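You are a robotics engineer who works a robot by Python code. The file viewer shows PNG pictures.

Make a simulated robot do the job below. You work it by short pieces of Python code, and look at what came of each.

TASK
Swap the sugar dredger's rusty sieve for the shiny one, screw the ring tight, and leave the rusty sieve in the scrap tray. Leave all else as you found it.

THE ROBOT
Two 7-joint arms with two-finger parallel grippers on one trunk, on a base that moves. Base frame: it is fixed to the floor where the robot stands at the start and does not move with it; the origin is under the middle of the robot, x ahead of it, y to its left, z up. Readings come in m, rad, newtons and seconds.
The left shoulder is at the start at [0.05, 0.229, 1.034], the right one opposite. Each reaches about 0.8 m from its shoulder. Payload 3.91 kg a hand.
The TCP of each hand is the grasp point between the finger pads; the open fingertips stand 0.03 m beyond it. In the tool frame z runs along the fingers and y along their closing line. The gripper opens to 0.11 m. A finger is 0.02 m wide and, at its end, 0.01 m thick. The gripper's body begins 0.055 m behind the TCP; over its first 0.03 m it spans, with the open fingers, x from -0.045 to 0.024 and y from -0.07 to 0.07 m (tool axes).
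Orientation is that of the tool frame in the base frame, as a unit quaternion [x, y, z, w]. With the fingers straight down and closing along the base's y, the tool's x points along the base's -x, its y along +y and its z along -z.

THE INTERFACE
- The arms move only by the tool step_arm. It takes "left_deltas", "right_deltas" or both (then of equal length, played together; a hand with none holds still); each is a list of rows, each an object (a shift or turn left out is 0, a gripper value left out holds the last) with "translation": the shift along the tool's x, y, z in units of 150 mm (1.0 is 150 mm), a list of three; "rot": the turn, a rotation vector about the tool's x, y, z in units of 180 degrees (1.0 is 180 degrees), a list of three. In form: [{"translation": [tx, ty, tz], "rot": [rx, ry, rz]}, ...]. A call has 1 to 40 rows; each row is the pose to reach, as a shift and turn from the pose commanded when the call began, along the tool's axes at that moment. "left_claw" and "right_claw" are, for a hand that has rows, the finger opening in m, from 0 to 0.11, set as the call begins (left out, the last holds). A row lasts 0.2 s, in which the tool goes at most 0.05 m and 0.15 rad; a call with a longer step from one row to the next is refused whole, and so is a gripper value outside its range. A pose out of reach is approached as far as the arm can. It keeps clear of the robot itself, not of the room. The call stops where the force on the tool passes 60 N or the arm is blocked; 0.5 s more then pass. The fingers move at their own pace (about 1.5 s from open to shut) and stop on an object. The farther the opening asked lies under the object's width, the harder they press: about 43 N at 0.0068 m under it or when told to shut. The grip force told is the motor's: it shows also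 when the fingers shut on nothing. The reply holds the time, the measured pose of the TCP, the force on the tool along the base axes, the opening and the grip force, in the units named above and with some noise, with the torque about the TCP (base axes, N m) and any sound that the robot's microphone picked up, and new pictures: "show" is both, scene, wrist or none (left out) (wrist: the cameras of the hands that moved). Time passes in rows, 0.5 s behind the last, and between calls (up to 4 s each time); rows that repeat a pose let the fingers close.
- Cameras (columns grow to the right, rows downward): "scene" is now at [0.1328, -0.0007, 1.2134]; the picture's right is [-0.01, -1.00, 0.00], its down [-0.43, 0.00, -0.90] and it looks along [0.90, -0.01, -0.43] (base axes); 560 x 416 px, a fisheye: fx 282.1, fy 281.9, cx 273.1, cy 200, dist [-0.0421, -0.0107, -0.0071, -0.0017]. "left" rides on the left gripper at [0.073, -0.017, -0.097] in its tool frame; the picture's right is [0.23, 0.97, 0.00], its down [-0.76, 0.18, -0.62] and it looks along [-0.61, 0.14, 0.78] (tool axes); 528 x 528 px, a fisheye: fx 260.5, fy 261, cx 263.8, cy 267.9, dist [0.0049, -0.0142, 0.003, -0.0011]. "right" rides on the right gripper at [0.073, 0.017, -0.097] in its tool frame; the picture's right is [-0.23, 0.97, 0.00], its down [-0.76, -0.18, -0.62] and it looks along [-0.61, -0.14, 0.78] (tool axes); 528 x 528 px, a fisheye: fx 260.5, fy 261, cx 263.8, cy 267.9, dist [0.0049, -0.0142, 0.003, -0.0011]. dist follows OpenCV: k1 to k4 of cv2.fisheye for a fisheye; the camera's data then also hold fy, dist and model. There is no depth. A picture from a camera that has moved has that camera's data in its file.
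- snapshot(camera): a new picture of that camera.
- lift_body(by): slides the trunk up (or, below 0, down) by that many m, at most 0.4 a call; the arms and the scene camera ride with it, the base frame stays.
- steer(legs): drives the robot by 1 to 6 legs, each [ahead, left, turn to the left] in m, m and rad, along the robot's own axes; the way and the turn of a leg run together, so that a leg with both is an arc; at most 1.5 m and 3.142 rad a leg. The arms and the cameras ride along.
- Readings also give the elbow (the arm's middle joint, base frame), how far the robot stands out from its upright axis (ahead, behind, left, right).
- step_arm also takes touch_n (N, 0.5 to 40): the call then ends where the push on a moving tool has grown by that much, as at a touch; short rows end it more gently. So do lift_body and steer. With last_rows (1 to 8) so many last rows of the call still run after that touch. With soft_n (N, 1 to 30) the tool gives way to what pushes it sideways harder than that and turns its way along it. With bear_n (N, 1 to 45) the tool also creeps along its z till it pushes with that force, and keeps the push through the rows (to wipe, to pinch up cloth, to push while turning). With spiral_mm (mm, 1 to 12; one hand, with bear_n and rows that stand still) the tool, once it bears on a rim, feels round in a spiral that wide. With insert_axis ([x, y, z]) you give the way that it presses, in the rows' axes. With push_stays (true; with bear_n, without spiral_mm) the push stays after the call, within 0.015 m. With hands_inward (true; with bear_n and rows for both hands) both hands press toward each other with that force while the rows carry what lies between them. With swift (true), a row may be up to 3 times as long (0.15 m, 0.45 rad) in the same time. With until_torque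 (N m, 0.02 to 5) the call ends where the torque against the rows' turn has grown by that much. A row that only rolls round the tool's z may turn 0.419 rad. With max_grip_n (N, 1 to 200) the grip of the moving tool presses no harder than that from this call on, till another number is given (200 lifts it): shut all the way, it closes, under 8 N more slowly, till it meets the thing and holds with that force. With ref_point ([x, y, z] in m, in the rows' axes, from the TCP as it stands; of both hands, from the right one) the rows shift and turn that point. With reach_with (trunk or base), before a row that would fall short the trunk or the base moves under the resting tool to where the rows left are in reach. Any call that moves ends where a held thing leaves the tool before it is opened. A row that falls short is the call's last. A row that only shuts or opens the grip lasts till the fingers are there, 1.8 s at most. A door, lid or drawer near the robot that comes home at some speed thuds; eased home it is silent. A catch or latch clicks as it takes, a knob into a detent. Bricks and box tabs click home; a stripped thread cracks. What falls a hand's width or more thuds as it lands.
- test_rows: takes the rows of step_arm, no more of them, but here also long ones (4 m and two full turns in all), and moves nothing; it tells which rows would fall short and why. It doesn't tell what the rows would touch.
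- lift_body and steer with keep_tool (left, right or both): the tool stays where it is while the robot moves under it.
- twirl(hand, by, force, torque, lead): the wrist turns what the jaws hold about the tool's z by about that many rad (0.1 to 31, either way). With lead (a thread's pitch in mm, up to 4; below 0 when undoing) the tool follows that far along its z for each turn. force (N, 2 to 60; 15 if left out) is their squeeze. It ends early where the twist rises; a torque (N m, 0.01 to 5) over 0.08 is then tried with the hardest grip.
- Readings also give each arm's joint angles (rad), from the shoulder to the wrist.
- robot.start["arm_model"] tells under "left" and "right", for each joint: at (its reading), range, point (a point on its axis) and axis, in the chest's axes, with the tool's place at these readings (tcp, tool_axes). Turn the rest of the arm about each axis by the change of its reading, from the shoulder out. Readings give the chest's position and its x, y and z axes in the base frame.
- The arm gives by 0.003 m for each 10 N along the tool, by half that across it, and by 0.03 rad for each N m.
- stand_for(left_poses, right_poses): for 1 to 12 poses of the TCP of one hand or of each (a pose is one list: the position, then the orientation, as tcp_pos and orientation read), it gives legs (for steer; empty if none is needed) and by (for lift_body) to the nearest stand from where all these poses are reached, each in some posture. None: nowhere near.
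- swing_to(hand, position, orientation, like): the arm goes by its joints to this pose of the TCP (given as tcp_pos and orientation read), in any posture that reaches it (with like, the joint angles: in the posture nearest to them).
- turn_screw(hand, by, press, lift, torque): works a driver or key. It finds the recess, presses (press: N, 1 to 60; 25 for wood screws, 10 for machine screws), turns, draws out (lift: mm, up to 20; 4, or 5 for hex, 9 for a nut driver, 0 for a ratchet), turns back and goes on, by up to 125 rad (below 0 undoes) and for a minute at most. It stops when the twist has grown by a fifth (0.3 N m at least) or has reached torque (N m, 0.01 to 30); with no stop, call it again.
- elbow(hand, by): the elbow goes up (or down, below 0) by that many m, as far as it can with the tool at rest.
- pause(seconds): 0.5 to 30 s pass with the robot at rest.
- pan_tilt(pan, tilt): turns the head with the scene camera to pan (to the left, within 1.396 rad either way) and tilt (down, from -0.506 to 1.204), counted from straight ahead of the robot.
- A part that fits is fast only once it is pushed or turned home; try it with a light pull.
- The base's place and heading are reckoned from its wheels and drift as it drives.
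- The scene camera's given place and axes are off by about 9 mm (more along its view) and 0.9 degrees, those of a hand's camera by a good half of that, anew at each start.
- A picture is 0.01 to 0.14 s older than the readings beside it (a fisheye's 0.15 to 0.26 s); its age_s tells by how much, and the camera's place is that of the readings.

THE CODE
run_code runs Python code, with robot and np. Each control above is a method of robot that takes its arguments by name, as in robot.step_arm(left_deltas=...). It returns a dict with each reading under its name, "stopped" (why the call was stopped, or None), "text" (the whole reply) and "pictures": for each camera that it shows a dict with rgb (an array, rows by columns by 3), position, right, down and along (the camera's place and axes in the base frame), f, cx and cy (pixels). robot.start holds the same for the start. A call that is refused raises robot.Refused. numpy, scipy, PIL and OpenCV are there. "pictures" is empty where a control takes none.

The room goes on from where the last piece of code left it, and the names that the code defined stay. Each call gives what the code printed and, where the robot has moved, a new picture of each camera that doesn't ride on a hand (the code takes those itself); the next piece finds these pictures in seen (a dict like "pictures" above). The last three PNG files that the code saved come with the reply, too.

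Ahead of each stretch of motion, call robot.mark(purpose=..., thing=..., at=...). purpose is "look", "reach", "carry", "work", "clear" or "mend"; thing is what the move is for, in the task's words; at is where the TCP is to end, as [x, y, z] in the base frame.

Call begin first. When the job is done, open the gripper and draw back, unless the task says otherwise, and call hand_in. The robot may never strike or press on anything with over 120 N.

Request:
begin()

```text
The code runs in /workdir/runs/start0.
t: 0.0
left_tcp_pos: [0.3172, 0.1553, 1.176]
left_orientation: [-0.001, 1.0, -0.001, 0.0]
left_contact_force: [0.1, -0.3, -0.6]
left_wrist_torque: [0.02, 0.0, -0.01]
left_gripper_width: 0.1101
left_grip_force: 0.0
left_joint angles: [2.398, 0.663, -1.484, 1.705, -0.778, 2.011, -1.878]
left_elbow: [0.2218, 0.4044, 1.2244]
right_tcp_pos: [0.3783, -0.1731, 1.1126]
right_orientation: [0.001, 1.0, 0.0, -0.001]
right_contact_force: [0.4, 0.2, -1.1]
right_wrist_torque: [0.01, 0.0, -0.02]
right_gripper_width: 0.1098
right_grip_force: 0.0
right_joint angles: [2.112, 0.703, -1.379, 1.723, -1.035, 2.011, -1.958]
right_elbow: [0.2603, -0.4123, 1.1675]
trunk travel left (down, up): [-0.254, 0.249]
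robot x, y, heading: [-0.0002, -0.0012, 0.001]
stands out: [0.424, 0.295, 0.467, 0.481]
chest position: [-0.0005, -0.0001, 1.034]
chest axes: [[1.0, 0.0, 0.0], [0.0, 1.0, 0.0], [0.0, 0.0, 1.0]]
head pan, tilt: [-0.007, 0.445]
at 0 s; pictures: scene
```

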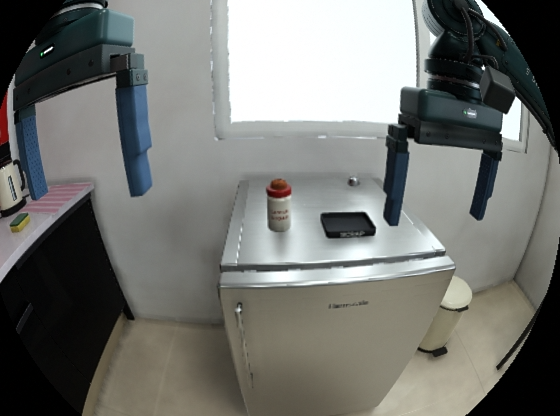

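```python
import cv2, json
from PIL import Image
print(robot.start.keys())
print(robot.start['arm_model'])
def save(p,name,crop=None,scale=1):
    im=Image.fromarray(p['rgb'] if isinstance(p,dict) else p)
    if crop: im=im.crop(crop)
    if scale!=1: im=im.resize((int(im.width*scale),int(im.height*scale)),Image.BICUBIC)
    im.save(name)
s=robot.snapshot(camera='scene'); print(s['text'])
S0=s['pictures']['scene']
print({k:v for k,v in S0.items() if k!='rgb'})
save(S0,'s0.png',(210,150,470,300),4)
L0=robot.snapshot(camera='left')['pictures']['left'];R0=robot.snapshot(camera='right')['pictures']['right']
save(L0,'l0.png',scale=1.5);save(R0,'r0.png',scale=1.5)
```

```text
dict_keys(['stopped', 'text', 't', 'left_tcp_pos', 'left_orientation', 'left_contact_force', 'left_wrist_torque', 'left_gripper_width', 'left_grip_force', 'left_joint angles', 'left_elbow', 'right_tcp_pos', 'right_orientation', 'right_contact_force', 'right_wrist_torque', 'right_gripper_width', 'right_grip_force', 'right_joint angles', 'right_elbow', 'trunk travel left (down, up)', 'robot x, y, heading', 'stands out', 'chest position', 'chest axes', 'head pan, tilt', 'pictures', 'arm_model'])
{'left': {'at': [2.39843, 0.66235, -1.48423, 1.70606, -0.77842, 2.00992, -1.87867], 'range': [[-1.15192, 2.96706], [-0.40143, 2.56563], [-2.56563, 2.56563], [0.03491, 2.51327], [-2.86234, 2.86234], [-2.00713, 2.00713], [-3.00197, 3.00197]], 'point': [[0.05, 0.1646, 0.0], [0.05, 0.229, 0.0], [0.0996, 0.2862, 0.054], [0.2224, 0.4039, 0.1902], [0.2604, 0.3313, 0.244], [0.3167, 0.1556, 0.3311], [0.3167, 0.1555, 0.2761]], 'axis': [[0.0, -1.0, 0.0], [-0.7364, 0.0, 0.6766], [-0.5335, -0.615, -0.5806], [0.7696, -0.0681, -0.6349], [-0.2758, 0.8613, -0.4267], [0.9523, 0.305, 0.0001], [-0.0006, 0.0016, 1.0]], 'slides': [False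, False, False, False, False, False, False], 'tcp': [0.3168, 0.1553, 0.1411], 'tool_axes': [[-1.0, -0.0021, -0.0006], [-0.0021, 1.0, -0.0016], [0.0006, -0.0016, -1.0]]}, 'right': {'at': [2.1122, 0.70302, -1.37933, 1.72212, -1.03446, 2.00992, -1.95843], 'range': [[-1.15192, 2.96706], [-0.40143, 2.56563], [-2.56563, 2.56563], [0.03491, 2.51327], [-2.86234, 2.86234], [-2.00713, 2.00713], [-3.00197, 3.00197]], 'point': [[0.05, -0.1646, 0.0], [0.05, -0.229, 0.0], [0.1108, -0.2891, 0.0366], [0.2616, -0.4144, 0.1317], [0.3087, -0.3445, 0.1818], [0.3785, -0.1736, 0.2686], [0.3785, -0.1736, 0.2136]], 'axis': [[0.0, -1.0, 0.0], [0.5154, 0.0, -0.8569], [0.6538, -0.6465, 0.3932], [-0.6114, -0.1452, 0.7779], [0.3422, 0.8379, 0.4254], [-0.9258, 0.3781, -0.0001], [0.0002, 0.0001, -1.0]], 'slides': [False, False, False, False, False, False, False], 'tcp': [0.3785, -0.1736, 0.0786], 'tool_axes': [[-1.0, 0.0001, -0.0002], [0.0001, 1.0, 0.0001], [0.0002, 0.0001, -1.0]]}}
taken
{'position': array([ 1.3280e-01, -7.0000e-04,  1.2134e+00]), 'right': array([-0.0063, -1.    ,  0.    ]), 'down': array([-0.4313,  0.0027, -0.9022]), 'along': array([ 0.9022, -0.0057, -0.4313]), 'f': 282.1, 'cx': 273.1, 'cy': 200.0, 'fy': 281.9, 'dist': array([-0.0421, -0.0107, -0.0071, -0.0017]), 'model': 'fisheye', 'age_s': 0.191}
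at 0 s; pictures: s0.png, l0.png, r0.png
```

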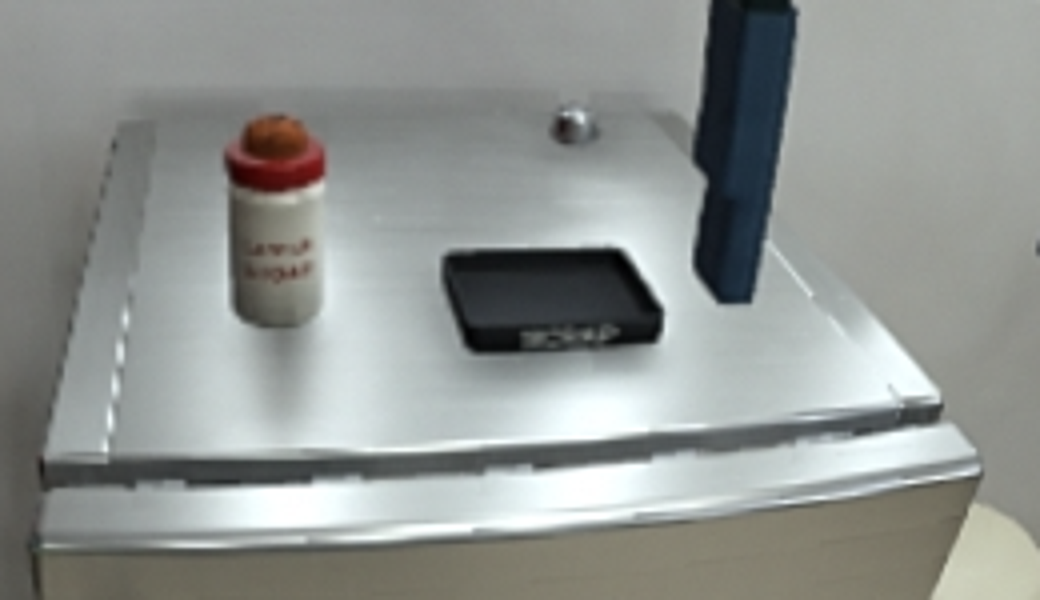

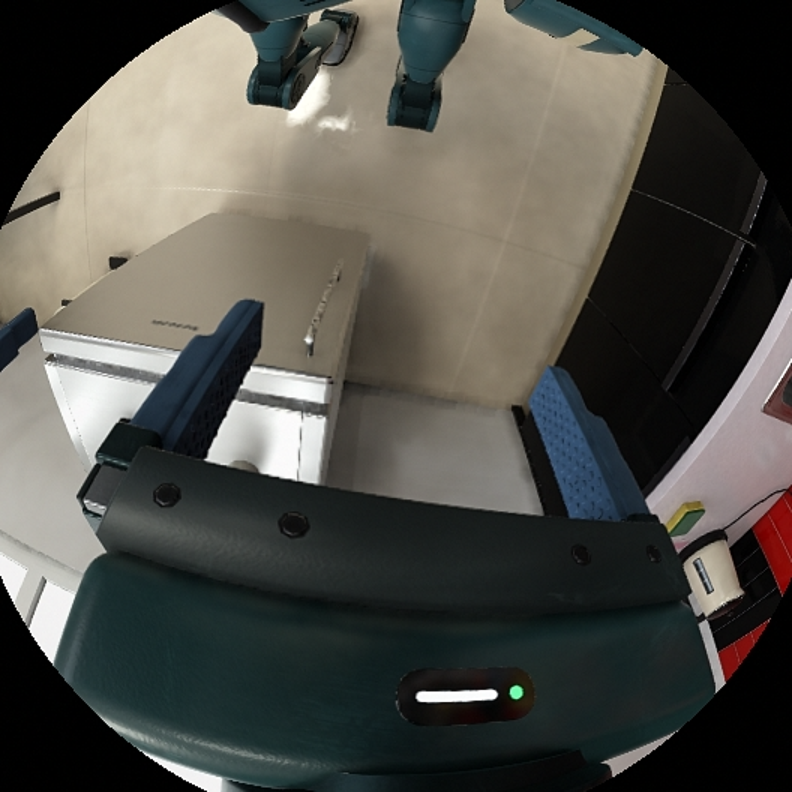

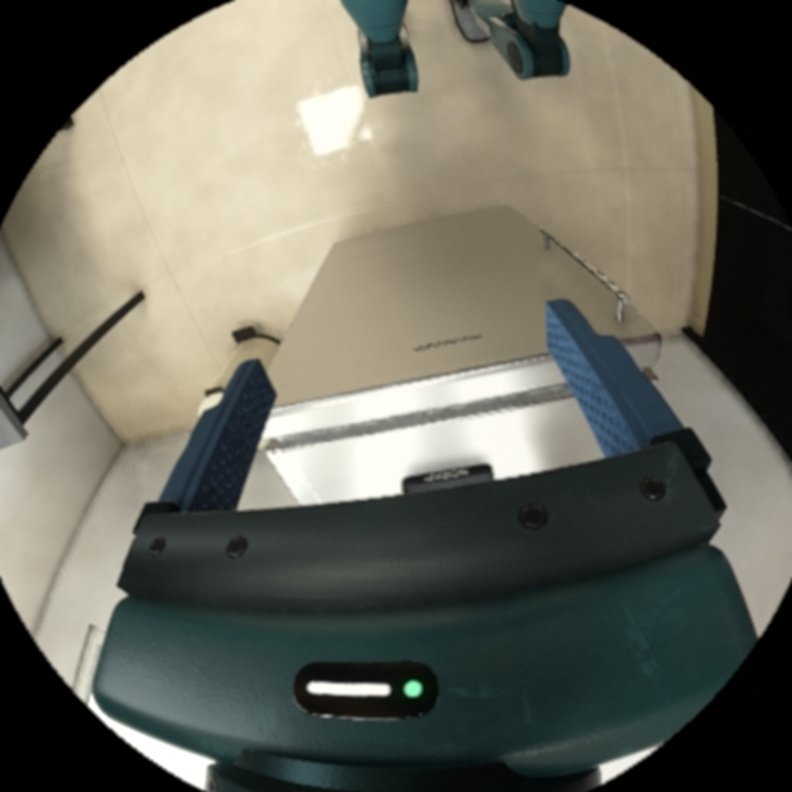

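```python
from scipy.spatial.transform import Rotation as Rot, Slerp
np.set_printoptions(precision=4,suppress=True)
def ray(p,u,v):
    K=np.array([[p['f'],0,p['cx']],[0,p.get('fy',p['f']),p['cy']],[0,0,1.]])
    x=(u-p['cx'])/p['f'];y=(v-p['cy'])/p['fy'];td=np.hypot(x,y);k=p['dist'];t=td
    for i in range(30):
        t=td/(1+k[0]*t**2+k[1]*t**4+k[2]*t**6+k[3]*t**8)
    s=np.sin(t)/max(td,1e-9)
    d=np.array(p['right'])*x*s+np.array(p['down'])*y*s+np.array(p['along'])*np.cos(t)
    return np.array(p['position']),d/np.linalg.norm(d)
def proj(p,X):
    X=np.atleast_2d(X)-p['position']
    x=X@p['right'];y=X@p['down'];z=X@p['along'];r=np.hypot(x,y);t=np.arctan2(r,z);k=p['dist']
    td=t*(1+k[0]*t**2+k[1]*t**4+k[2]*t**6+k[3]*t**8)
    return np.stack([p['cx']+p['f']*td*x/r,p['cy']+p['fy']*td*y/r],1)
def onz(p,u,v,z):
    o,d=ray(p,u,v);return o+d*(z-o[2])/d[2]
def tri(*obs):
    A=np.zeros((3,3));b=np.zeros(3);rs=[ray(*o) for o in obs]
    for o,d in rs:
        M=np.eye(3)-np.outer(d,d);A+=M;b+=M@o
    X=np.linalg.solve(A,b)
    return X,[np.linalg.norm(np.cross(X-o,d)) for o,d in rs]
print(tri((S0,210+36/4,150+548/4),(L0,333/1.5,380/1.5)))
print(tri((S0,210+982/4,150+470/4),(L0,40/1.5,330/1.5)))
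print(tri((S0,210+44/4,150+460/4),(L0,329/1.5,415/1.5)))
print(tri((S0,210+941/4,150+402/4),(L0,47/1.5,361/1.5),(R0,267/1.5,450/1.5)))
for z in (.8,.85,.87):
  print(z)
  for n,(u,v) in dict(jarfront=(277,326),sieve=(575,135),trayFL=(468,352),trayFR=(660,343),backL=(118,122),backR=(680,112)).items():
    print(n,onz(S0,210+u/4,150+v/4,z))
```

```text
(array([0.6275, 0.125 , 0.7465]), [np.float64(0.0026180754185972884), np.float64(0.0026180754185972715)])
(array([ 0.6399, -0.5301,  0.7477]), [np.float64(0.005137348592017011), np.float64(0.00513734859201721)])
(array([0.6902, 0.1277, 0.7646]), [np.float64(0.0013848534626007259), np.float64(0.0013848534626007014)])
(array([ 0.6505, -0.4463,  0.8172]), [np.float64(0.019505030584601277), np.float64(0.006985565159032701), np.float64(0.012697441490810762)])
0.8
jarfront [ 0.7954 -0.0219  0.8   ]
sieve [ 1.1467 -0.3306  0.8   ]
trayFL [ 0.7591 -0.1499  0.8   ]
trayFR [ 0.7627 -0.291   0.8   ]
backL [1.1796 0.1273 0.8   ]
backR [ 1.2172 -0.4736  0.8   ]
0.85
jarfront [ 0.7152 -0.0193  0.85  ]
sieve [ 1.0241 -0.2907  0.85  ]
trayFL [ 0.6834 -0.1318  0.85  ]
trayFR [ 0.6865 -0.2559  0.85  ]
backL [1.053  0.1118 0.85  ]
backR [ 1.086  -0.4164  0.85  ]
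0.87
jarfront [ 0.6832 -0.0183  0.87  ]
sieve [ 0.9751 -0.2747  0.87  ]
trayFL [ 0.6531 -0.1246  0.87  ]
trayFR [ 0.656  -0.2419  0.87  ]
backL [1.0024 0.1056 0.87  ]
backR [ 1.0335 -0.3935  0.87  ]
at 0 s; pictures: none, as the robot has not moved
```

```python
z=.765
for n,(u,v) in dict(jarfront=(277,326),sieve=(575,135),trayFL=(468,352),trayFR=(660,343),backL=(118,122),backR=(680,112),FL=(44,460),FR=(941,402)).items():
    print(n,onz(S0,210+u/4,150+v/4,z))
print('knee',tri((L0,412/1.5,130/1.5),(R0,540/1.5,78/1.5)),tri((L0,268/1.5,108/1.5),(R0,391/1.5,95/1.5)))
def topdown(p,z,xr=(-0.6,1.6),yr=(-1.8,1.2),res=.003):
    xs=np.arange(xr[1],xr[0],-res);ys=np.arange(yr[1],yr[0],-res)
    Y,X=np.meshgrid(ys,xs);P=np.stack([X.ravel(),Y.ravel(),np.full(X.size,z)],1)
    uv=proj(p,P);d=P-p['position'];ang=np.arccos(d@p['along']/np.linalg.norm(d,axis=1));uv[ang>1.25]=-10
    uv=uv.reshape(*X.shape,2).astype(np.float32)
    im=cv2.remap(p['rgb'],uv[...,0],uv[...,1],cv2.INTER_CUBIC)
    step=.2 if res>.001 else .05
    for x in np.arange(np.ceil(xr[0]/step)*step,xr[1],step):
        r=int((xr[1]-x)/res);cv2.line(im,(0,r),(im.shape[1],r),(0,255,255),1);cv2.putText(im,'%.2f'%x,(0,r-2),0,.4,(255,0,0),1)
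    for y in np.arange(np.ceil(yr[0]/step)*step,yr[1],step):
        c=int((yr[1]-y)/res);cv2.line(im,(c,0),(c,im.shape[0]),(0,255,255),1);cv2.putText(im,'%.2f'%y,(c,12),0,.4,(255,0,0),1)
    return im
save(topdown(S0,0),'a.png');save(topdown(R0,0),'b.png');save(S0,'c.png',scale=2)
```

```text
jarfront [ 0.8515 -0.0237  0.765 ]
sieve [ 1.2326 -0.3585  0.765 ]
trayFL [ 0.8122 -0.1625  0.765 ]
trayFR [ 0.816  -0.3156  0.765 ]
backL [1.2683 0.1381 0.765 ]
backR [ 1.309  -0.5137  0.765 ]
FL [0.6881 0.1283 0.765 ]
FR [ 0.7114 -0.5275  0.765 ]
knee (array([0.2138, 0.1675, 0.36  ]), [np.float64(0.001222690104877901), np.float64(0.001222690104877915)]) (array([ 0.2158, -0.1443,  0.3976]), [np.float64(0.00019018486367392915), np.float64(0.0001901848636739383)])
code3:9: RuntimeWarning: invalid value encountered in arccos
  uv=proj(p,P);d=P-p['position'];ang=np.arccos(d@p['along']/np.linalg.norm(d,axis=1));uv[ang>1.25]=-10
at 0 s; pictures: a.png, b.png, c.png
```

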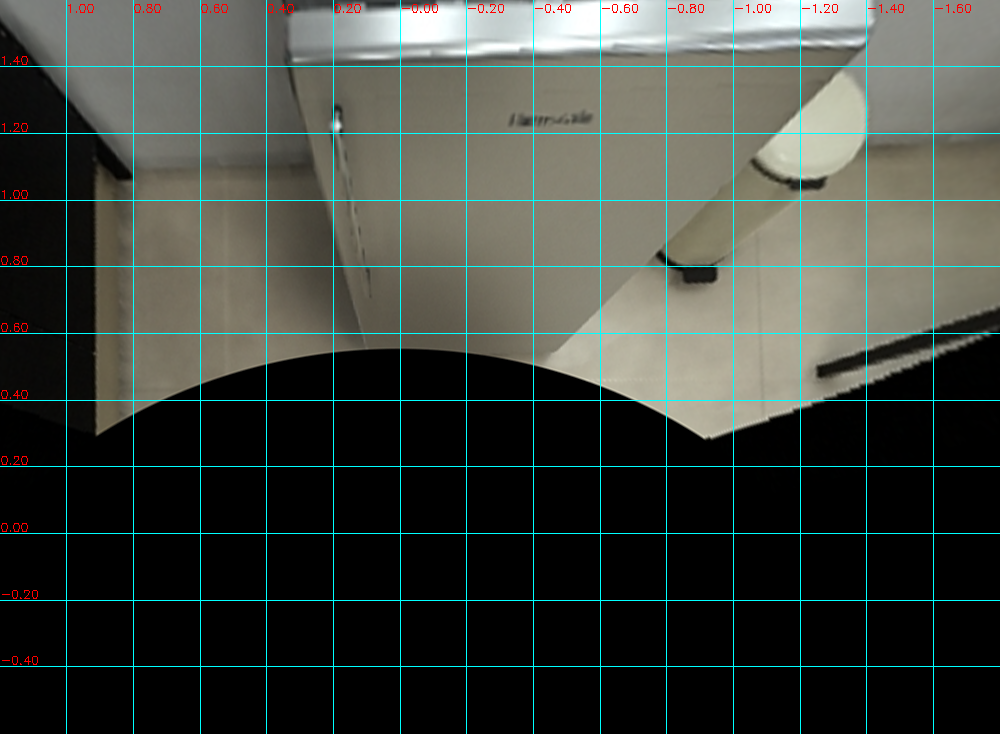

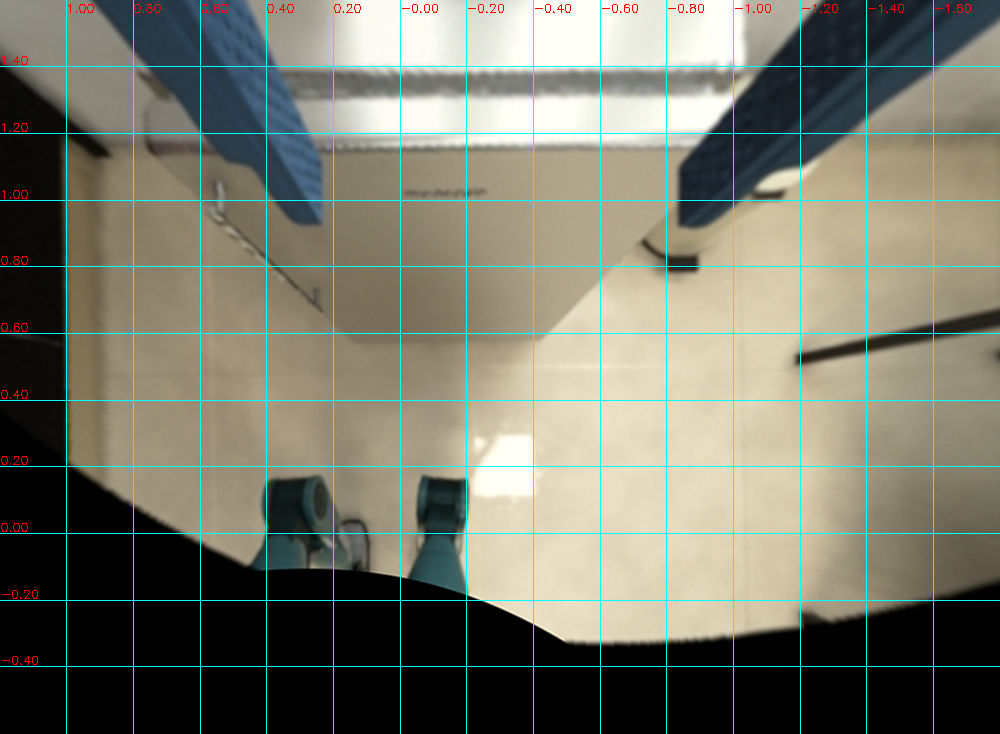

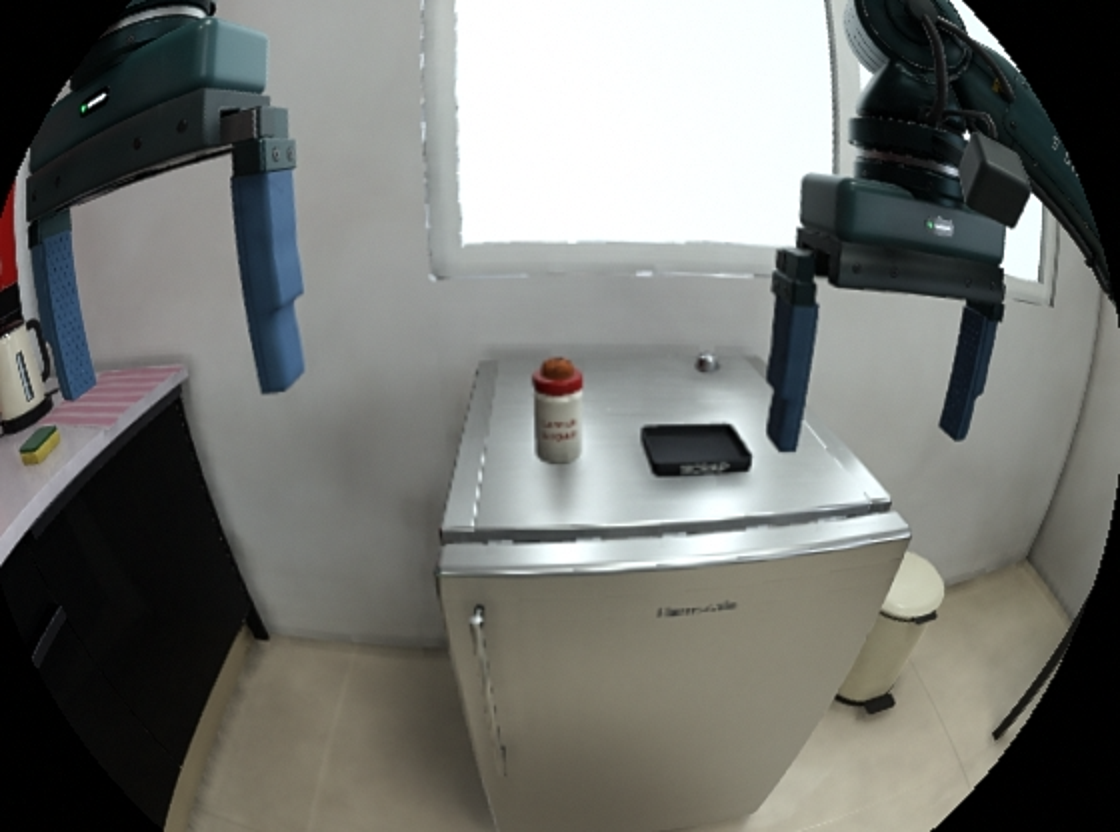

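```python
def Rdown(yaw=0,tilt=0):
    # fingers down, leaned forward by tilt, then yawed
    return Rot.from_euler('z',yaw,degrees=True)*Rot.from_euler('y',-tilt,degrees=True)*Rot.from_quat([0,1,0,0])
def Rside(yaw,pitch):
    # fingers along heading yaw, pitched down, camera up
    z=np.array([np.cos(np.radians(yaw))*np.cos(np.radians(pitch)),np.sin(np.radians(yaw))*np.cos(np.radians(pitch)),-np.sin(np.radians(pitch))])
    x=np.array([0,0,1.]);x-=z*(x@z);x/=np.linalg.norm(x);y=np.cross(z,x)
    return Rot.from_matrix(np.stack([x,y,z],1))
def P(p,R): return [float(a) for a in list(p)+list(R.as_quat())]
print(Rdown(0,20).as_matrix())
for t in (0,15,30,45):
    r=robot.stand_for(right_poses=[P([1.04,-.3,.88],Rdown(0,t)),P([.76,-.02,.98],Rdown(0,0))],left_poses=[P([.76,-.02,.9],Rside(-55,8))])
    print(t,r['text'])
```

```text
[[-0.9397  0.      0.342 ]
 [ 0.      1.      0.    ]
 [-0.342   0.     -0.9397]]
0 legs: None
by: None
15 legs: None
by: None
30 legs: [[0.225, -0.075, 0.0], [0.0, 0.0, 0.524]]
by: 0.0
45 legs: [[0.225, 0.0, 0.0], [0.0, 0.0, 0.262]]
by: 0.0
at 0 s; pictures: scene
```

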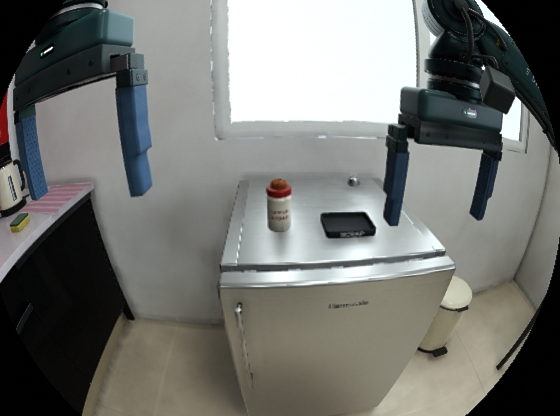

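```python
for t in (0,10,20,30,45):
  for yaw in (0,):
    r=robot.stand_for(right_poses=[P([1.04,-.3,.88],Rdown(yaw,t))])
    print(t,yaw,r['text'].replace('\n',' '))
for x in (.8,.85,.9,.95,1.0):
    r=robot.stand_for(right_poses=[P([x,-.3,.88],Rdown(0,0))])
    print(x,r['text'].replace('\n',' '))
def overlay(p,pts,name,crop=None,scale=2,col=(0,255,0)):
    im=Image.fromarray(p['rgb']); x0=y0=0
    if crop: im=im.crop(crop);x0,y0=crop[:2]
    im=np.array(im.resize((int(im.width*scale),int(im.height*scale)),Image.BICUBIC))
    for u,v in proj(p,pts):
        cv2.circle(im,(int(round((u+.5-x0)*scale-.5)),int(round((v+.5-y0)*scale-.5))),1,col,-1)
    if name: Image.fromarray(im).save(name)
    return im
def tips(st,h):
    R=Rot.from_quat(st[h+'_orientation']);p=np.array(st[h+'_tcp_pos']);w=st[h+'_gripper_width']/2
    return np.array([p+R.apply([x,s*y,.03]) for s in(1,-1) for x in (-.01,.01) for y in (w,w+.01)])
overlay(S0,np.vstack([tips(robot.start,'left'),tips(robot.start,'right')]),'a.png',(0,120,560,260),3)
a=overlay(R0,tips(robot.start,'right'),None,(100,150,450,320),3)
b=overlay(L0,tips(robot.start,'left'),None,(100,150,450,320),3)
save(np.vstack([a,b]),'b.png')
```

```text
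0 0 legs: [[0.825, 0.45, 0.0]] by: 0.0
10 0 legs: [[0.825, 0.45, 0.0]] by: 0.0
20 0 legs: [[0.225, -0.225, 0.0], [0.0, 0.0, 1.047]] by: 0.0
30 0 legs: [[0.225, -0.225, 0.0], [0.0, 0.0, 1.047]] by: 0.0
45 0 legs: [[0.225, -0.075, 0.0], [0.0, 0.0, 1.047]] by: 0.0
0.8 legs: [[0.225, 0.0, 0.0], [0.0, 0.0, 0.262]] by: 0.0
0.85 legs: [[0.225, 0.0, 0.0], [0.0, 0.0, 0.524]] by: 0.0
0.9 legs: [[0.225, -0.075, 0.0], [0.0, 0.0, 1.047]] by: 0.0
0.95 legs: [[0.225, -0.225, 0.0], [0.0, 0.0, 1.047]] by: 0.0
1.0 legs: [[0.225, -0.225, 0.0], [0.0, 0.0, 1.047]] by: 0.0
at 0 s; pictures: scene, a.png, b.png
```

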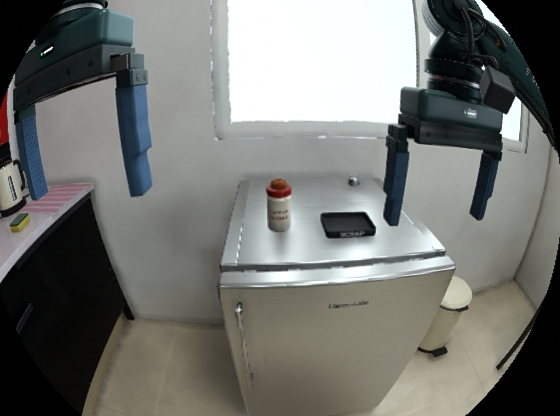

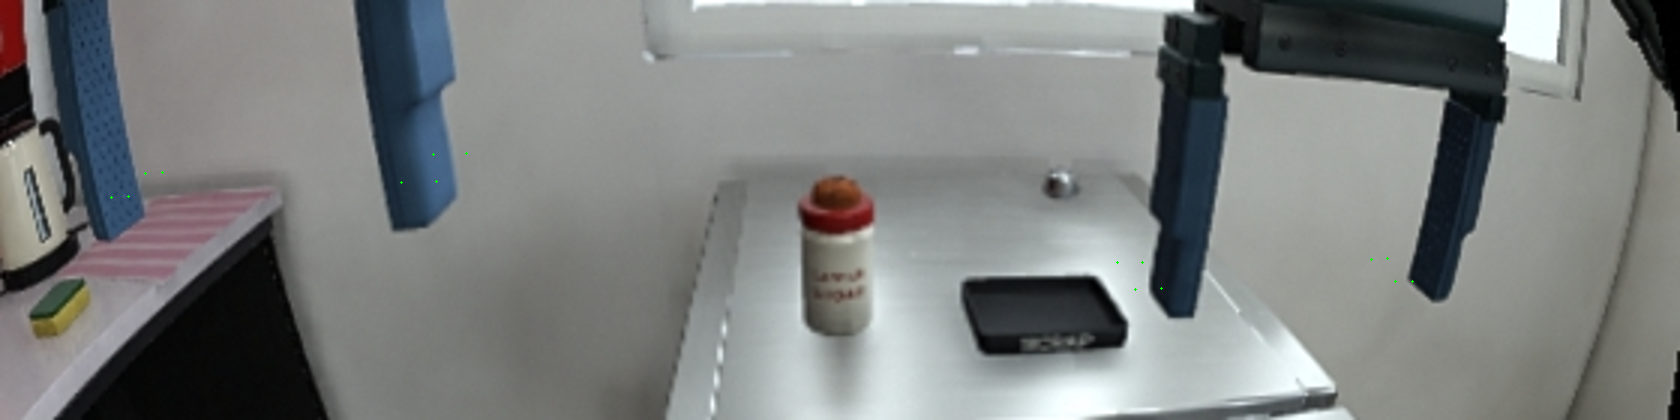

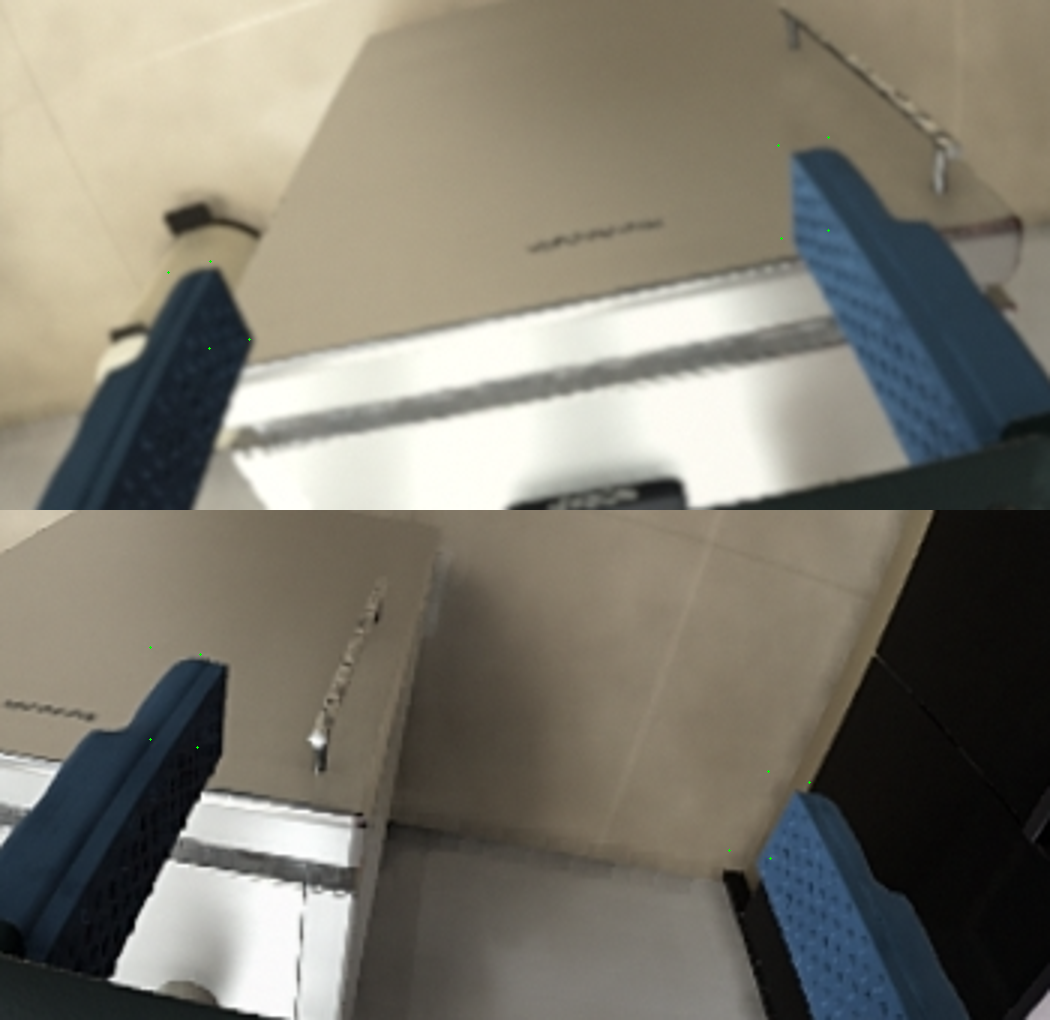

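```python
robot.mark(purpose='reach',thing='sugar dredger',at=[0.378,-0.173,1.253])
st=robot.lift_body(by=0.14);print(st['text'])
S1=robot.snapshot(camera='scene')['pictures']['scene']
L1=robot.snapshot(camera='left')['pictures']['left'];R1=robot.snapshot(camera='right')['pictures']['right']
st1=st
save(S1,'c.png',scale=2);save(L1,'a.png',scale=2);save(R1,'b.png',scale=2)
```

```text
t: 2.3
left_tcp_pos: [0.3166, 0.155, 1.3139]
left_orientation: [-0.002, 1.0, -0.001, 0.0]
left_contact_force: [-0.2, 0.2, -0.4]
left_wrist_torque: [0.01, 0.04, 0.01]
left_gripper_width: 0.1101
left_grip_force: 0.2
left_joint angles: [2.398, 0.663, -1.487, 1.709, -0.778, 2.007, -1.88]
left_elbow: [0.2236, 0.4055, 1.3632]
right_tcp_pos: [0.3789, -0.1734, 1.2514]
right_orientation: [0.001, 1.0, 0.0, -0.001]
right_contact_force: [-0.1, 0.3, 0.4]
right_wrist_torque: [0.02, -0.02, -0.01]
right_gripper_width: 0.1098
right_grip_force: 0.1
right_joint angles: [2.11, 0.703, -1.379, 1.723, -1.035, 2.011, -1.958]
right_elbow: [0.2626, -0.4149, 1.3046]
trunk travel left (down, up): [-0.394, 0.109]
robot x, y, heading: [-0.0002, -0.0012, 0.001]
stands out: [0.424, 0.295, 0.467, 0.481]
chest position: [0.0005, 0.0004, 1.1733]
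chest axes: [[1.0, 0.0, -0.0002], [0.0, 1.0, 0.0], [0.0002, 0.0, 1.0]]
head pan, tilt: [-0.007, 0.447]
at 2 s; pictures: scene, c.png, a.png, b.png
```

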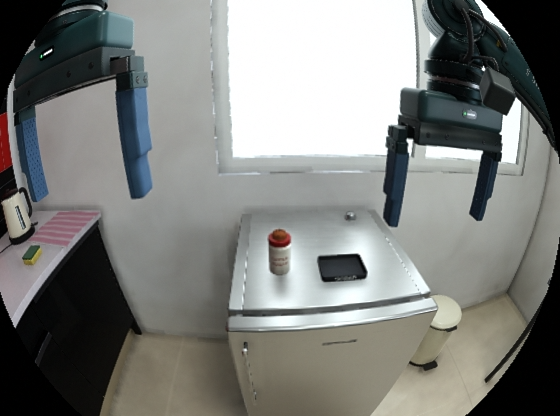

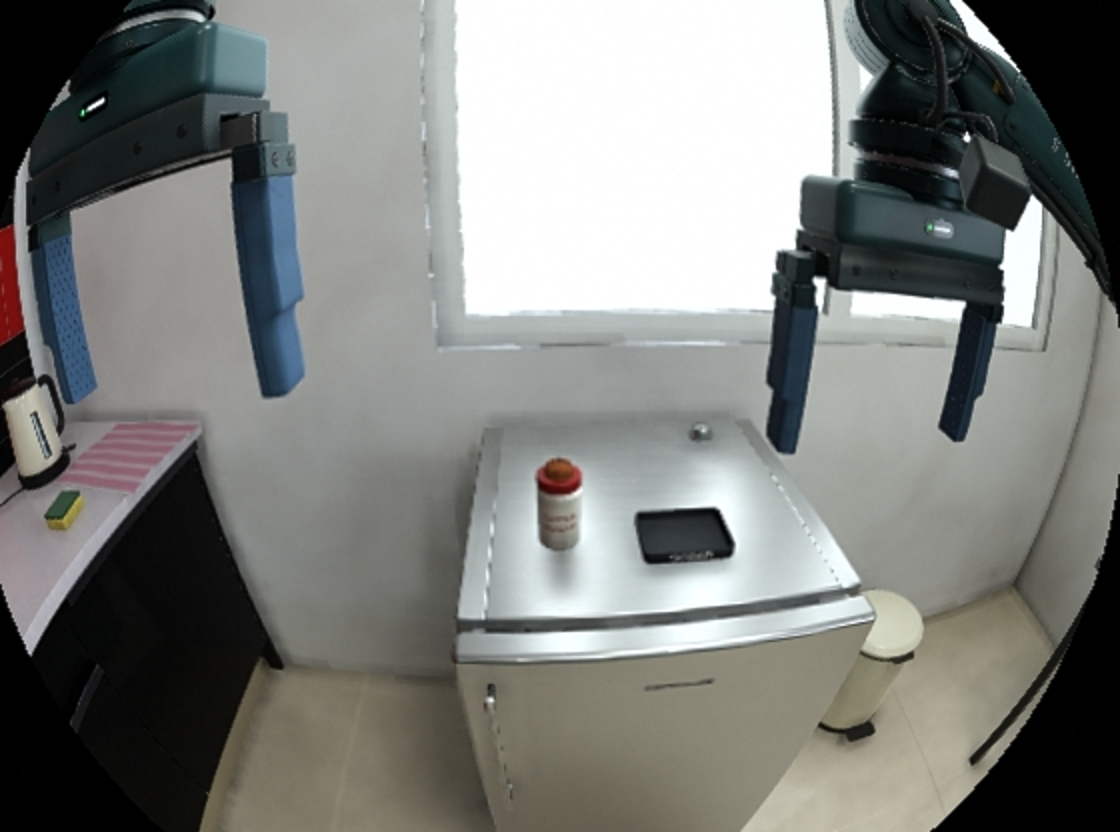

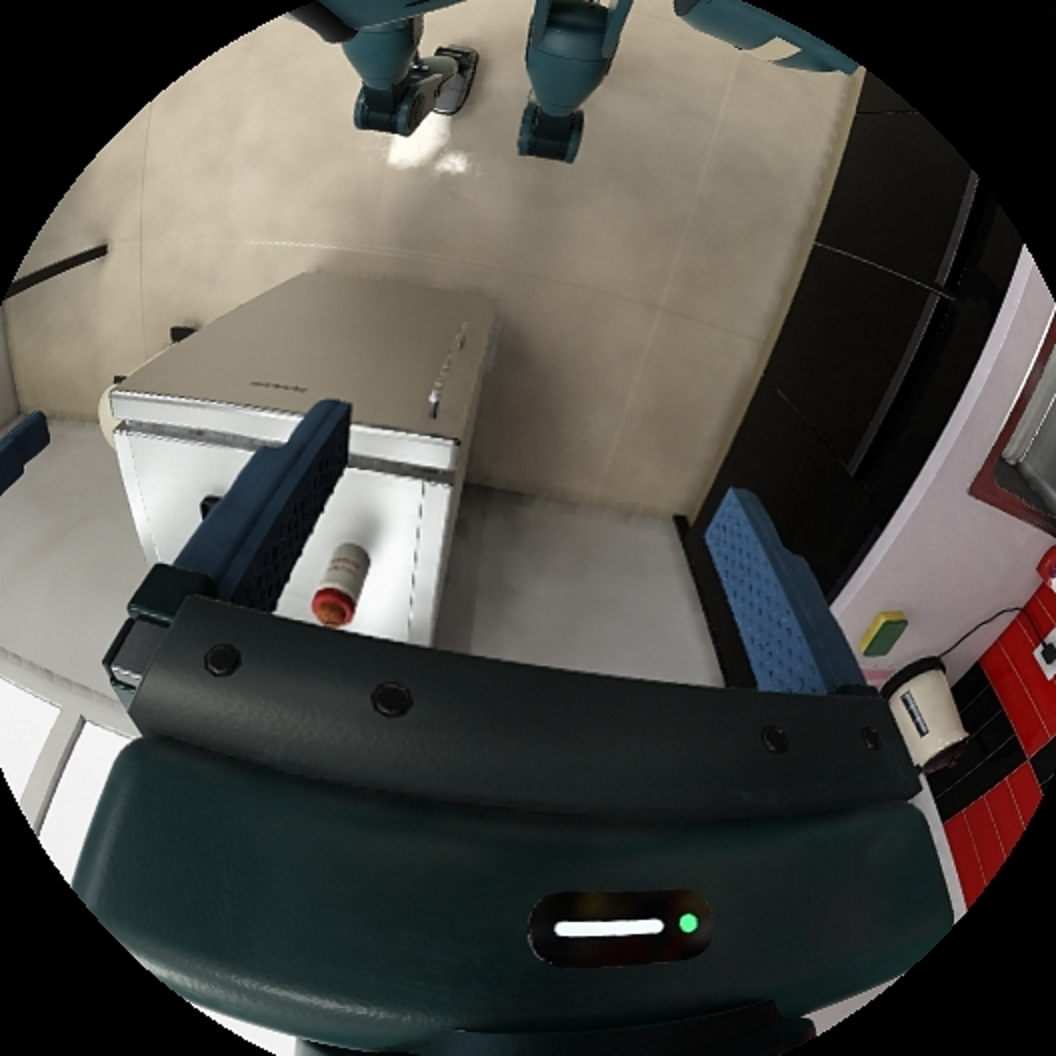

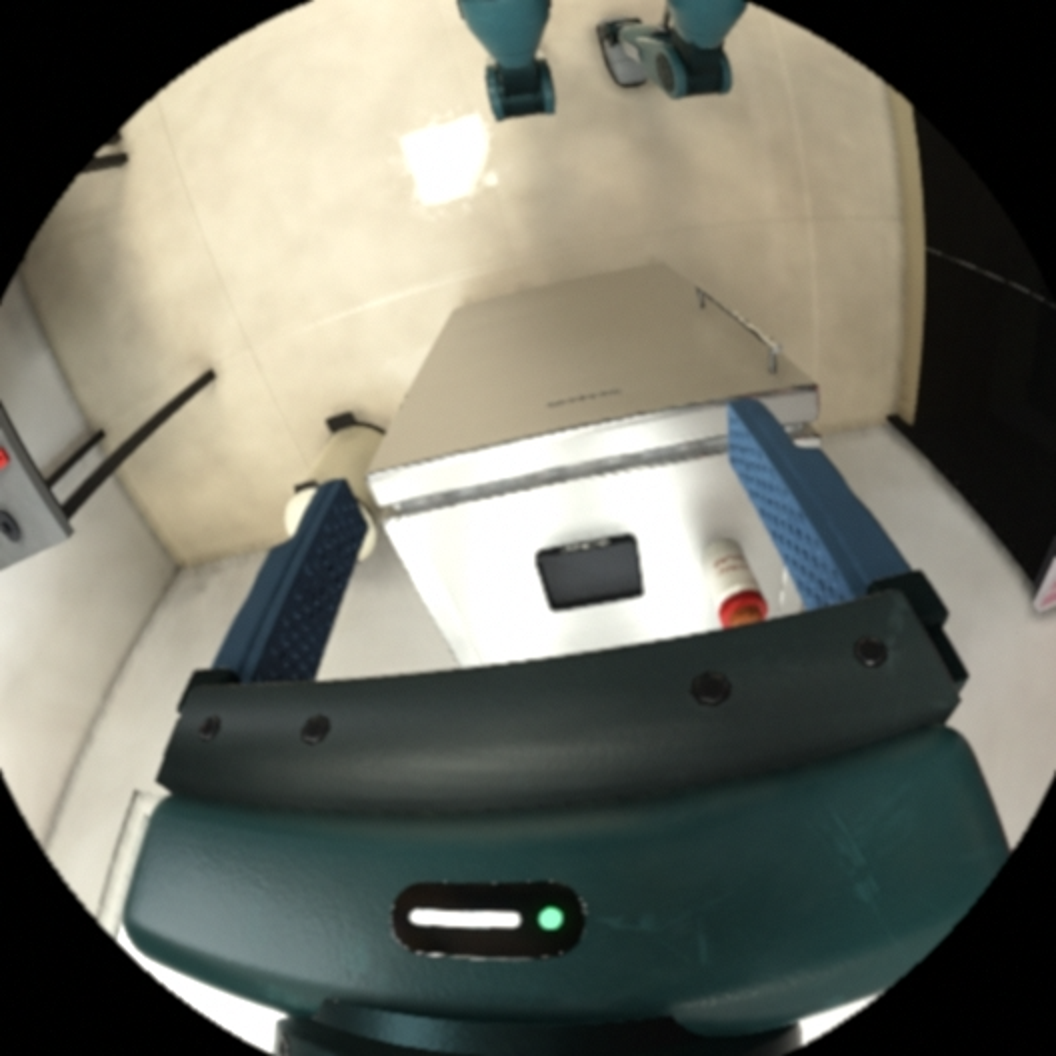

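```python
from scipy.optimize import least_squares
def corr(p,c):
    M=np.stack([p['right'],p['down'],p['along']],1);U,_,Vt=np.linalg.svd(M);M=U@Vt
    q=dict(p);q['position']=p['position']+M@c[:3];M2=M@Rot.from_rotvec(c[3:6]).as_matrix()
    q['right'],q['down'],q['along']=M2.T;return q
def px(u,v,s,x0=0,y0=0): return (x0+(u+.5)/s-.5,y0+(v+.5)/s-.5)
V=dict(S0=S0,S1=S1,L0=L0,L1=L1,R0=R0,R1=R1)
obs={
'cab':dict(S0=px(268,640,2),S1=px(283,668,2),L0=px(512,406,1.5),L1=px(674,516,2),R0=px(682,331,1.5),R1=px(888,419,2)),
'leg':dict(S0=px(996,738,2),S1=px(972,763,2),L0=px(59,197,1.5),L1=px(106,249,2),R0=px(143,295,1.5),R1=px(214,374,2)),
'corner':dict(S0=px(1027,559,2),S1=px(1014,585,2),R0=px(125,443,1.5),R1=px(180,567,2)),
'pedal':dict(S0=px(879,703,2),S1=px(860,732,2),L1=px(182,332,2),R0=px(244,334,1.5),R1=px(341,421,2)),
'doorL':dict(S0=px(36,548,4,210,150),S1=px(456,661,2),L0=px(333,380,1.5),L1=px(459,441,2),R1=px(815,388,2)),
'doorR':dict(S0=px(982,470,4,210,150),S1=px(875,617,2),L0=px(40,330,1.5),L1=px(111,392,2),R1=px(368,476,2)),
'topL':dict(S0=px(44,460,4,210,150),S1=px(458,619,2),L0=px(329,415,1.5),L1=px(455,486,2),R1=px(820,447,2)),
'topR':dict(S0=px(941,402,4,210,150),S1=px(860,584,2),L0=px(47,361,1.5),L1=px(116,431,2),R0=px(267,450,1.5),R1=px(383,521,2)),
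'handle':dict(S0=px(477,619,2),S1=px(490,703,2),L0=px(309,340,1.5),L1=px(435,398,2),R0=px(624,298,1.5),R1=px(777,349,2)),
'textL':dict(S0=px(657,614,2),S1=px(645,688,2),L0=px(198,328,1.5),L1=px(306,390,2),R0=px(481,337,1.5),R1=px(620,392,2)),
'dome':dict(S0=px(276,138,4,210,150),S1=px(560,469,2),L1=px(333,614,2),R1=px(745,620,2)),
'sieve':dict(S0=px(574,124,4,210,150),S1=px(701,431,2)),
'trayBL':dict(S0=px(443,253,4,210,150),S1=px(636,512,2),R1=px(642,595,2)),
'trayBR':dict(S0=px(622,249,4,210,150),S1=px(718,507,2),R1=px(552,611,2)),
'kneeL':dict(L1=px(546,160,2),R1=px(702,95,2)),
'kneeR':dict(L1=px(380,132,2),R1=px(526,116,2)),
}
def tp(st,h,v): return np.array(st[h+'_tcp_pos'])+Rot.from_quat(st[h+'_orientation']).apply(v)
s0=robot.start
known=[('S0',s0,'left',(1,-1,0),px(393,229,3,0,120)),('S0',s0,'left',(1,1,0),px(108,240,3,0,120)),('S0',s0,'left',(-1,1,0),px(144,218,3,0,120)),
('S0',s0,'right',(1,1,0),px(1194,316,3,0,120)),('S0',s0,'right',(1,-1,0),px(1433,302,3,0,120)),('S0',s0,'right',(-1,-1,0),px(1410,281,3,0,120)),
('R0',s0,'right',(1,1,0),px(792,155,3,100,150)),('R0',s0,'right',(-1,1,0),px(795,243,3,100,150)),('R0',s0,'right',(1,-1,0),px(219,268,3,100,150)),('R0',s0,'right',(-1,-1,0),px(253,338,3,100,150)),
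('L0',s0,'left',(1,-1,0),px(228,155,3,100,150)),('L0',s0,'left',(-1,-1,0),px(222,242,3,100,150)),('L0',s0,'left',(1,1,0),px(798,282,3,100,150)),('L0',s0,'left',(-1,1,0),px(758,352,3,100,150))]
names=list(obs)
X0=np.array([tri(*[(V[k],*uv) for k,uv in obs[n].items()])[0] for n in names])
def res(x):
    C=dict(S=x[:6],L=x[6:12],R=x[12:18]);X=x[21:].reshape(-1,3);r=[]
    W={k:corr(v,C[k[0]]) for k,v in V.items()}
    for n,Xi in zip(names,X):
        for k,uv in obs[n].items(): r+=list((proj(W[k],Xi)[0]-uv)/1.0)
        if n in('cab','leg','corner'): r.append(Xi[2]/.005)
    for k,s,h,sg,uv in known:
        r+=list((proj(W[k],tp(s,h,[sg[0]*(.009+x[18]),sg[1]*(.055+x[19]),.03+x[20]]))[0]-uv)/1.5)
    r+=list(x[:6]/[.006,.006,.012,.012,.012,.012])+list(x[6:12]/[.003,.003,.006,.007,.007,.007])+list(x[12:18]/[.003,.003,.006,.007,.007,.007])+list(x[18:21]/.001)
    return np.array(r)
sol=least_squares(res,np.r_[np.zeros(21),X0.ravel()],loss='soft_l1')
print(sol.x[:18].reshape(3,6),sol.x[18:21],np.std(sol.fun))
for n,X in zip(names,sol.x[21:].reshape(-1,3)):print(n,X)
CAL=dict(scene=sol.x[:6],left=sol.x[6:12],right=sol.x[12:18])
```

```text
[[-0.0018 -0.0067  0.0154  0.0182 -0.0133  0.0192]
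 [-0.006  -0.0026 -0.0018 -0.0031 -0.0003 -0.005 ]
 [-0.0014 -0.0007 -0.002  -0.0005 -0.0027 -0.0052]] [ 0.0003  0.0012 -0.    ] 0.6244397555188709
cab [1.1325 0.8606 0.0005]
leg [ 0.5231 -1.2016 -0.0006]
corner [ 1.1975 -1.8688  0.0001]
pedal [ 0.7838 -0.8222  0.0554]
doorL [0.5647 0.1177 0.8347]
doorR [ 0.5711 -0.4192  0.8375]
topL [0.6272 0.1221 0.8429]
topR [ 0.6381 -0.4245  0.8384]
handle [0.5199 0.076  0.8135]
textL [ 0.5599 -0.1077  0.7762]
dome [ 0.7816 -0.0088  0.9649]
sieve [ 1.0667 -0.2805  0.8641]
trayBL [ 0.809  -0.1198  0.8702]
trayBR [ 0.8083 -0.2443  0.871 ]
kneeL [0.1893 0.1451 0.4619]
kneeR [ 0.1894 -0.1403  0.4762]
at 2 s; pictures: none, as the robot has not moved
```

```python
AM=robot.start['arm_model']
def fk(h,q,chest=(np.zeros(3),np.eye(3))):
    m=AM[h];R=np.eye(3);t=np.zeros(3);pts=[]
    for i in range(7):
        a=np.array(m['axis'][i]);a/=np.linalg.norm(a);p=np.array(m['point'][i]);pts.append(R@p+t)
        Ri=Rot.from_rotvec(a*(q[i]-m['at'][i])).as_matrix()
        t=t+R@(p-Ri@p);R=R@Ri
    c,C=chest
    return c+C@(R@np.array(m['tcp'])+t),Rot.from_matrix(C@R@np.array(m['tool_axes']).T),c+np.array(pts)@C.T
def ik(h,p,R,chest,q0,w=.01):
    lo,hi=np.array(AM[h]['range']).T;q0=np.clip(q0,lo+1e-3,hi-1e-3)
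    def f(q):
        a,B,_=fk(h,q,chest);return np.r_[(a-p)*10,(B*R.inv()).as_rotvec()*2,w*(q-q0)]
    s=least_squares(f,q0,bounds=(lo,hi));return s.x,np.linalg.norm(s.fun[:3])/10,np.linalg.norm(s.fun[3:6])/2
def chest_at(x,y,th,z): return np.array([x,y,z]),Rot.from_euler('z',th,degrees=True).as_matrix()
qL=np.array(st['left_joint angles']);qR=np.array(st['right_joint angles'])
for (x,y,th) in ((.33,0.02,0),(.28,-.06,20),(.26,-.08,30),(.255,-.1,40)):
    ch=chest_at(x,y,th,1.173);print(x,y,th)
    for n,h,p,R in [('sv20','right',[1.06,-.28,.882],Rdown(0,20)),('sv30','right',[1.06,-.28,.882],Rdown(0,30)),('sv40','right',[1.055,-.28,.882],Rdown(0,40)),('jar','right',[.78,-.01,.97],Rdown(30,0)),('jar30','right',[.775,-.01,.99],Rdown(30,30)),('tray','right',[.77,-.18,.89],Rdown(0,0)),('hold','left',[.775,-.005,.9],Rside(-40,8))]:
        q,e,er=ik(h,np.array(p),R,ch,qL if h=='left' else qR);print('  ',n,q.round(2),round(e,4),round(er,3),fk(h,q,ch)[2][3].round(2))
for t in (20,30,40):
    r=robot.stand_for(right_poses=[P([1.06,-.28,.882],Rdown(0,t)),P([.78,-.01,.98],Rdown(0,0))],left_poses=[P([.775,-.005,.9],Rside(-40,8))])
    print(t,r['text'])
```

```text
0.33 0.02 0
   sv20 [ 1.4   0.29 -1.67  0.37 -1.57  0.97 -3.  ] 0.0134 0.063 [ 0.68 -0.28  1.12]
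   sv30 [ 1.39  0.35 -1.72  0.47 -1.54  0.81 -2.98] 0.0 0.0 [ 0.67 -0.3   1.12]
   sv40 [ 1.4   0.52 -1.79  0.81 -1.81  0.6  -2.63] 0.0 0.0 [ 0.65 -0.34  1.12]
   jar [ 1.62  0.33 -1.67  1.63 -1.53  1.48 -2.37] 0.0 0.0 [ 0.68 -0.29  1.19]
   jar30 [ 1.59  0.55 -1.66  2.06 -2.05  1.22 -2.06] 0.0 0.0 [ 0.65 -0.35  1.18]
   tray [ 1.49  0.82 -1.77  1.84 -1.69  1.34 -2.1 ] 0.0 0.0 [ 0.61 -0.42  1.15]
   hold [ 0.69  0.59 -1.45  1.95 -0.7  -0.65 -1.61] 0.0 0.0 [0.55 0.4  0.97]
0.28 -0.06 20
   sv20 [ 1.41  0.62 -1.72  0.5  -1.51  1.   -2.89] 0.0 0.0 [ 0.71 -0.32  1.13]
   sv30 [ 1.42  0.78 -1.78  0.83 -1.71  0.8  -2.61] 0.0 0.0 [ 0.69 -0.37  1.13]
   sv40 [ 1.4   0.88 -1.8   1.05 -2.03  0.65 -2.28] 0.0 0.0 [ 0.68 -0.4   1.13]
   jar [ 1.62  0.55 -1.68  1.62 -1.53  1.49 -2.25] 0.0 0.0 [ 0.71 -0.3   1.18]
   jar30 [ 1.61  0.74 -1.68  2.05 -2.08  1.28 -1.91] 0.0 0.0 [ 0.7  -0.36  1.18]
   tray [ 1.5   1.06 -1.79  1.91 -1.7   1.32 -1.92] 0.0 0.0 [ 0.65 -0.45  1.16]
   hold [ 0.84  0.35 -1.44  1.58 -0.59 -0.17 -1.64] 0.0 0.0 [0.43 0.33 0.98]
0.26 -0.08 30
   sv20 [ 1.41  0.89 -1.73  0.68 -1.53  0.98 -2.79] 0.0 0.0 [ 0.71 -0.35  1.14]
   sv30 [ 1.42  1.01 -1.8   0.94 -1.73  0.78 -2.54] 0.0 0.0 [ 0.7  -0.38  1.14]
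   sv40 [ 1.4   1.1  -1.82  1.13 -2.06  0.64 -2.21] 0.0 0.0 [ 0.69 -0.41  1.14]
   jar [ 1.63  0.75 -1.69  1.68 -1.54  1.49 -2.22] 0.0 0.0 [ 0.72 -0.3   1.18]
   jar30 [ 1.62  0.93 -1.69  2.1  -2.09  1.3  -1.88] 0.0 0.0 [ 0.71 -0.36  1.18]
   tray [ 1.53  1.26 -1.83  1.97 -1.7   1.3  -1.89] 0.0 0.0 [ 0.66 -0.45  1.16]
   hold [ 0.9   0.14 -1.45  1.32 -0.56  0.04 -1.67] 0.0 0.0 [0.39 0.28 0.98]
0.255 -0.1 40
   sv20 [ 1.42  1.18 -1.79  0.9  -1.55  0.94 -2.68] 0.0 0.0 [ 0.72 -0.37  1.15]
   sv30 [ 1.44  1.27 -1.85  1.1  -1.77  0.76 -2.44] 0.0 0.0 [ 0.71 -0.4   1.15]
   sv40 [ 1.42  1.35 -1.88  1.27 -2.12  0.63 -2.1 ] 0.0 0.0 [ 0.7  -0.42  1.15]
   jar [ 1.64  0.97 -1.7   1.79 -1.55  1.49 -2.15] 0.0 0.0 [ 0.74 -0.31  1.18]
   jar30 [ 1.64  1.13 -1.71  2.19 -2.1   1.33 -1.82] 0.0 0.0 [ 0.73 -0.35  1.18]
   tray [ 1.57  1.49 -1.89  2.06 -1.73  1.29 -1.85] 0.0 0.0 [ 0.67 -0.45  1.17]
   hold [ 0.92 -0.07 -1.46  1.08 -0.54  0.23 -1.71] 0.0 0.0 [0.36 0.23 0.99]
20 legs: None
by: None
30 legs: None
by: None
40 legs: [[0.225, 0.0, 0.0], [0.0, 0.0, 0.524]]
by: -0.2
at 2 s; pictures: scene
```

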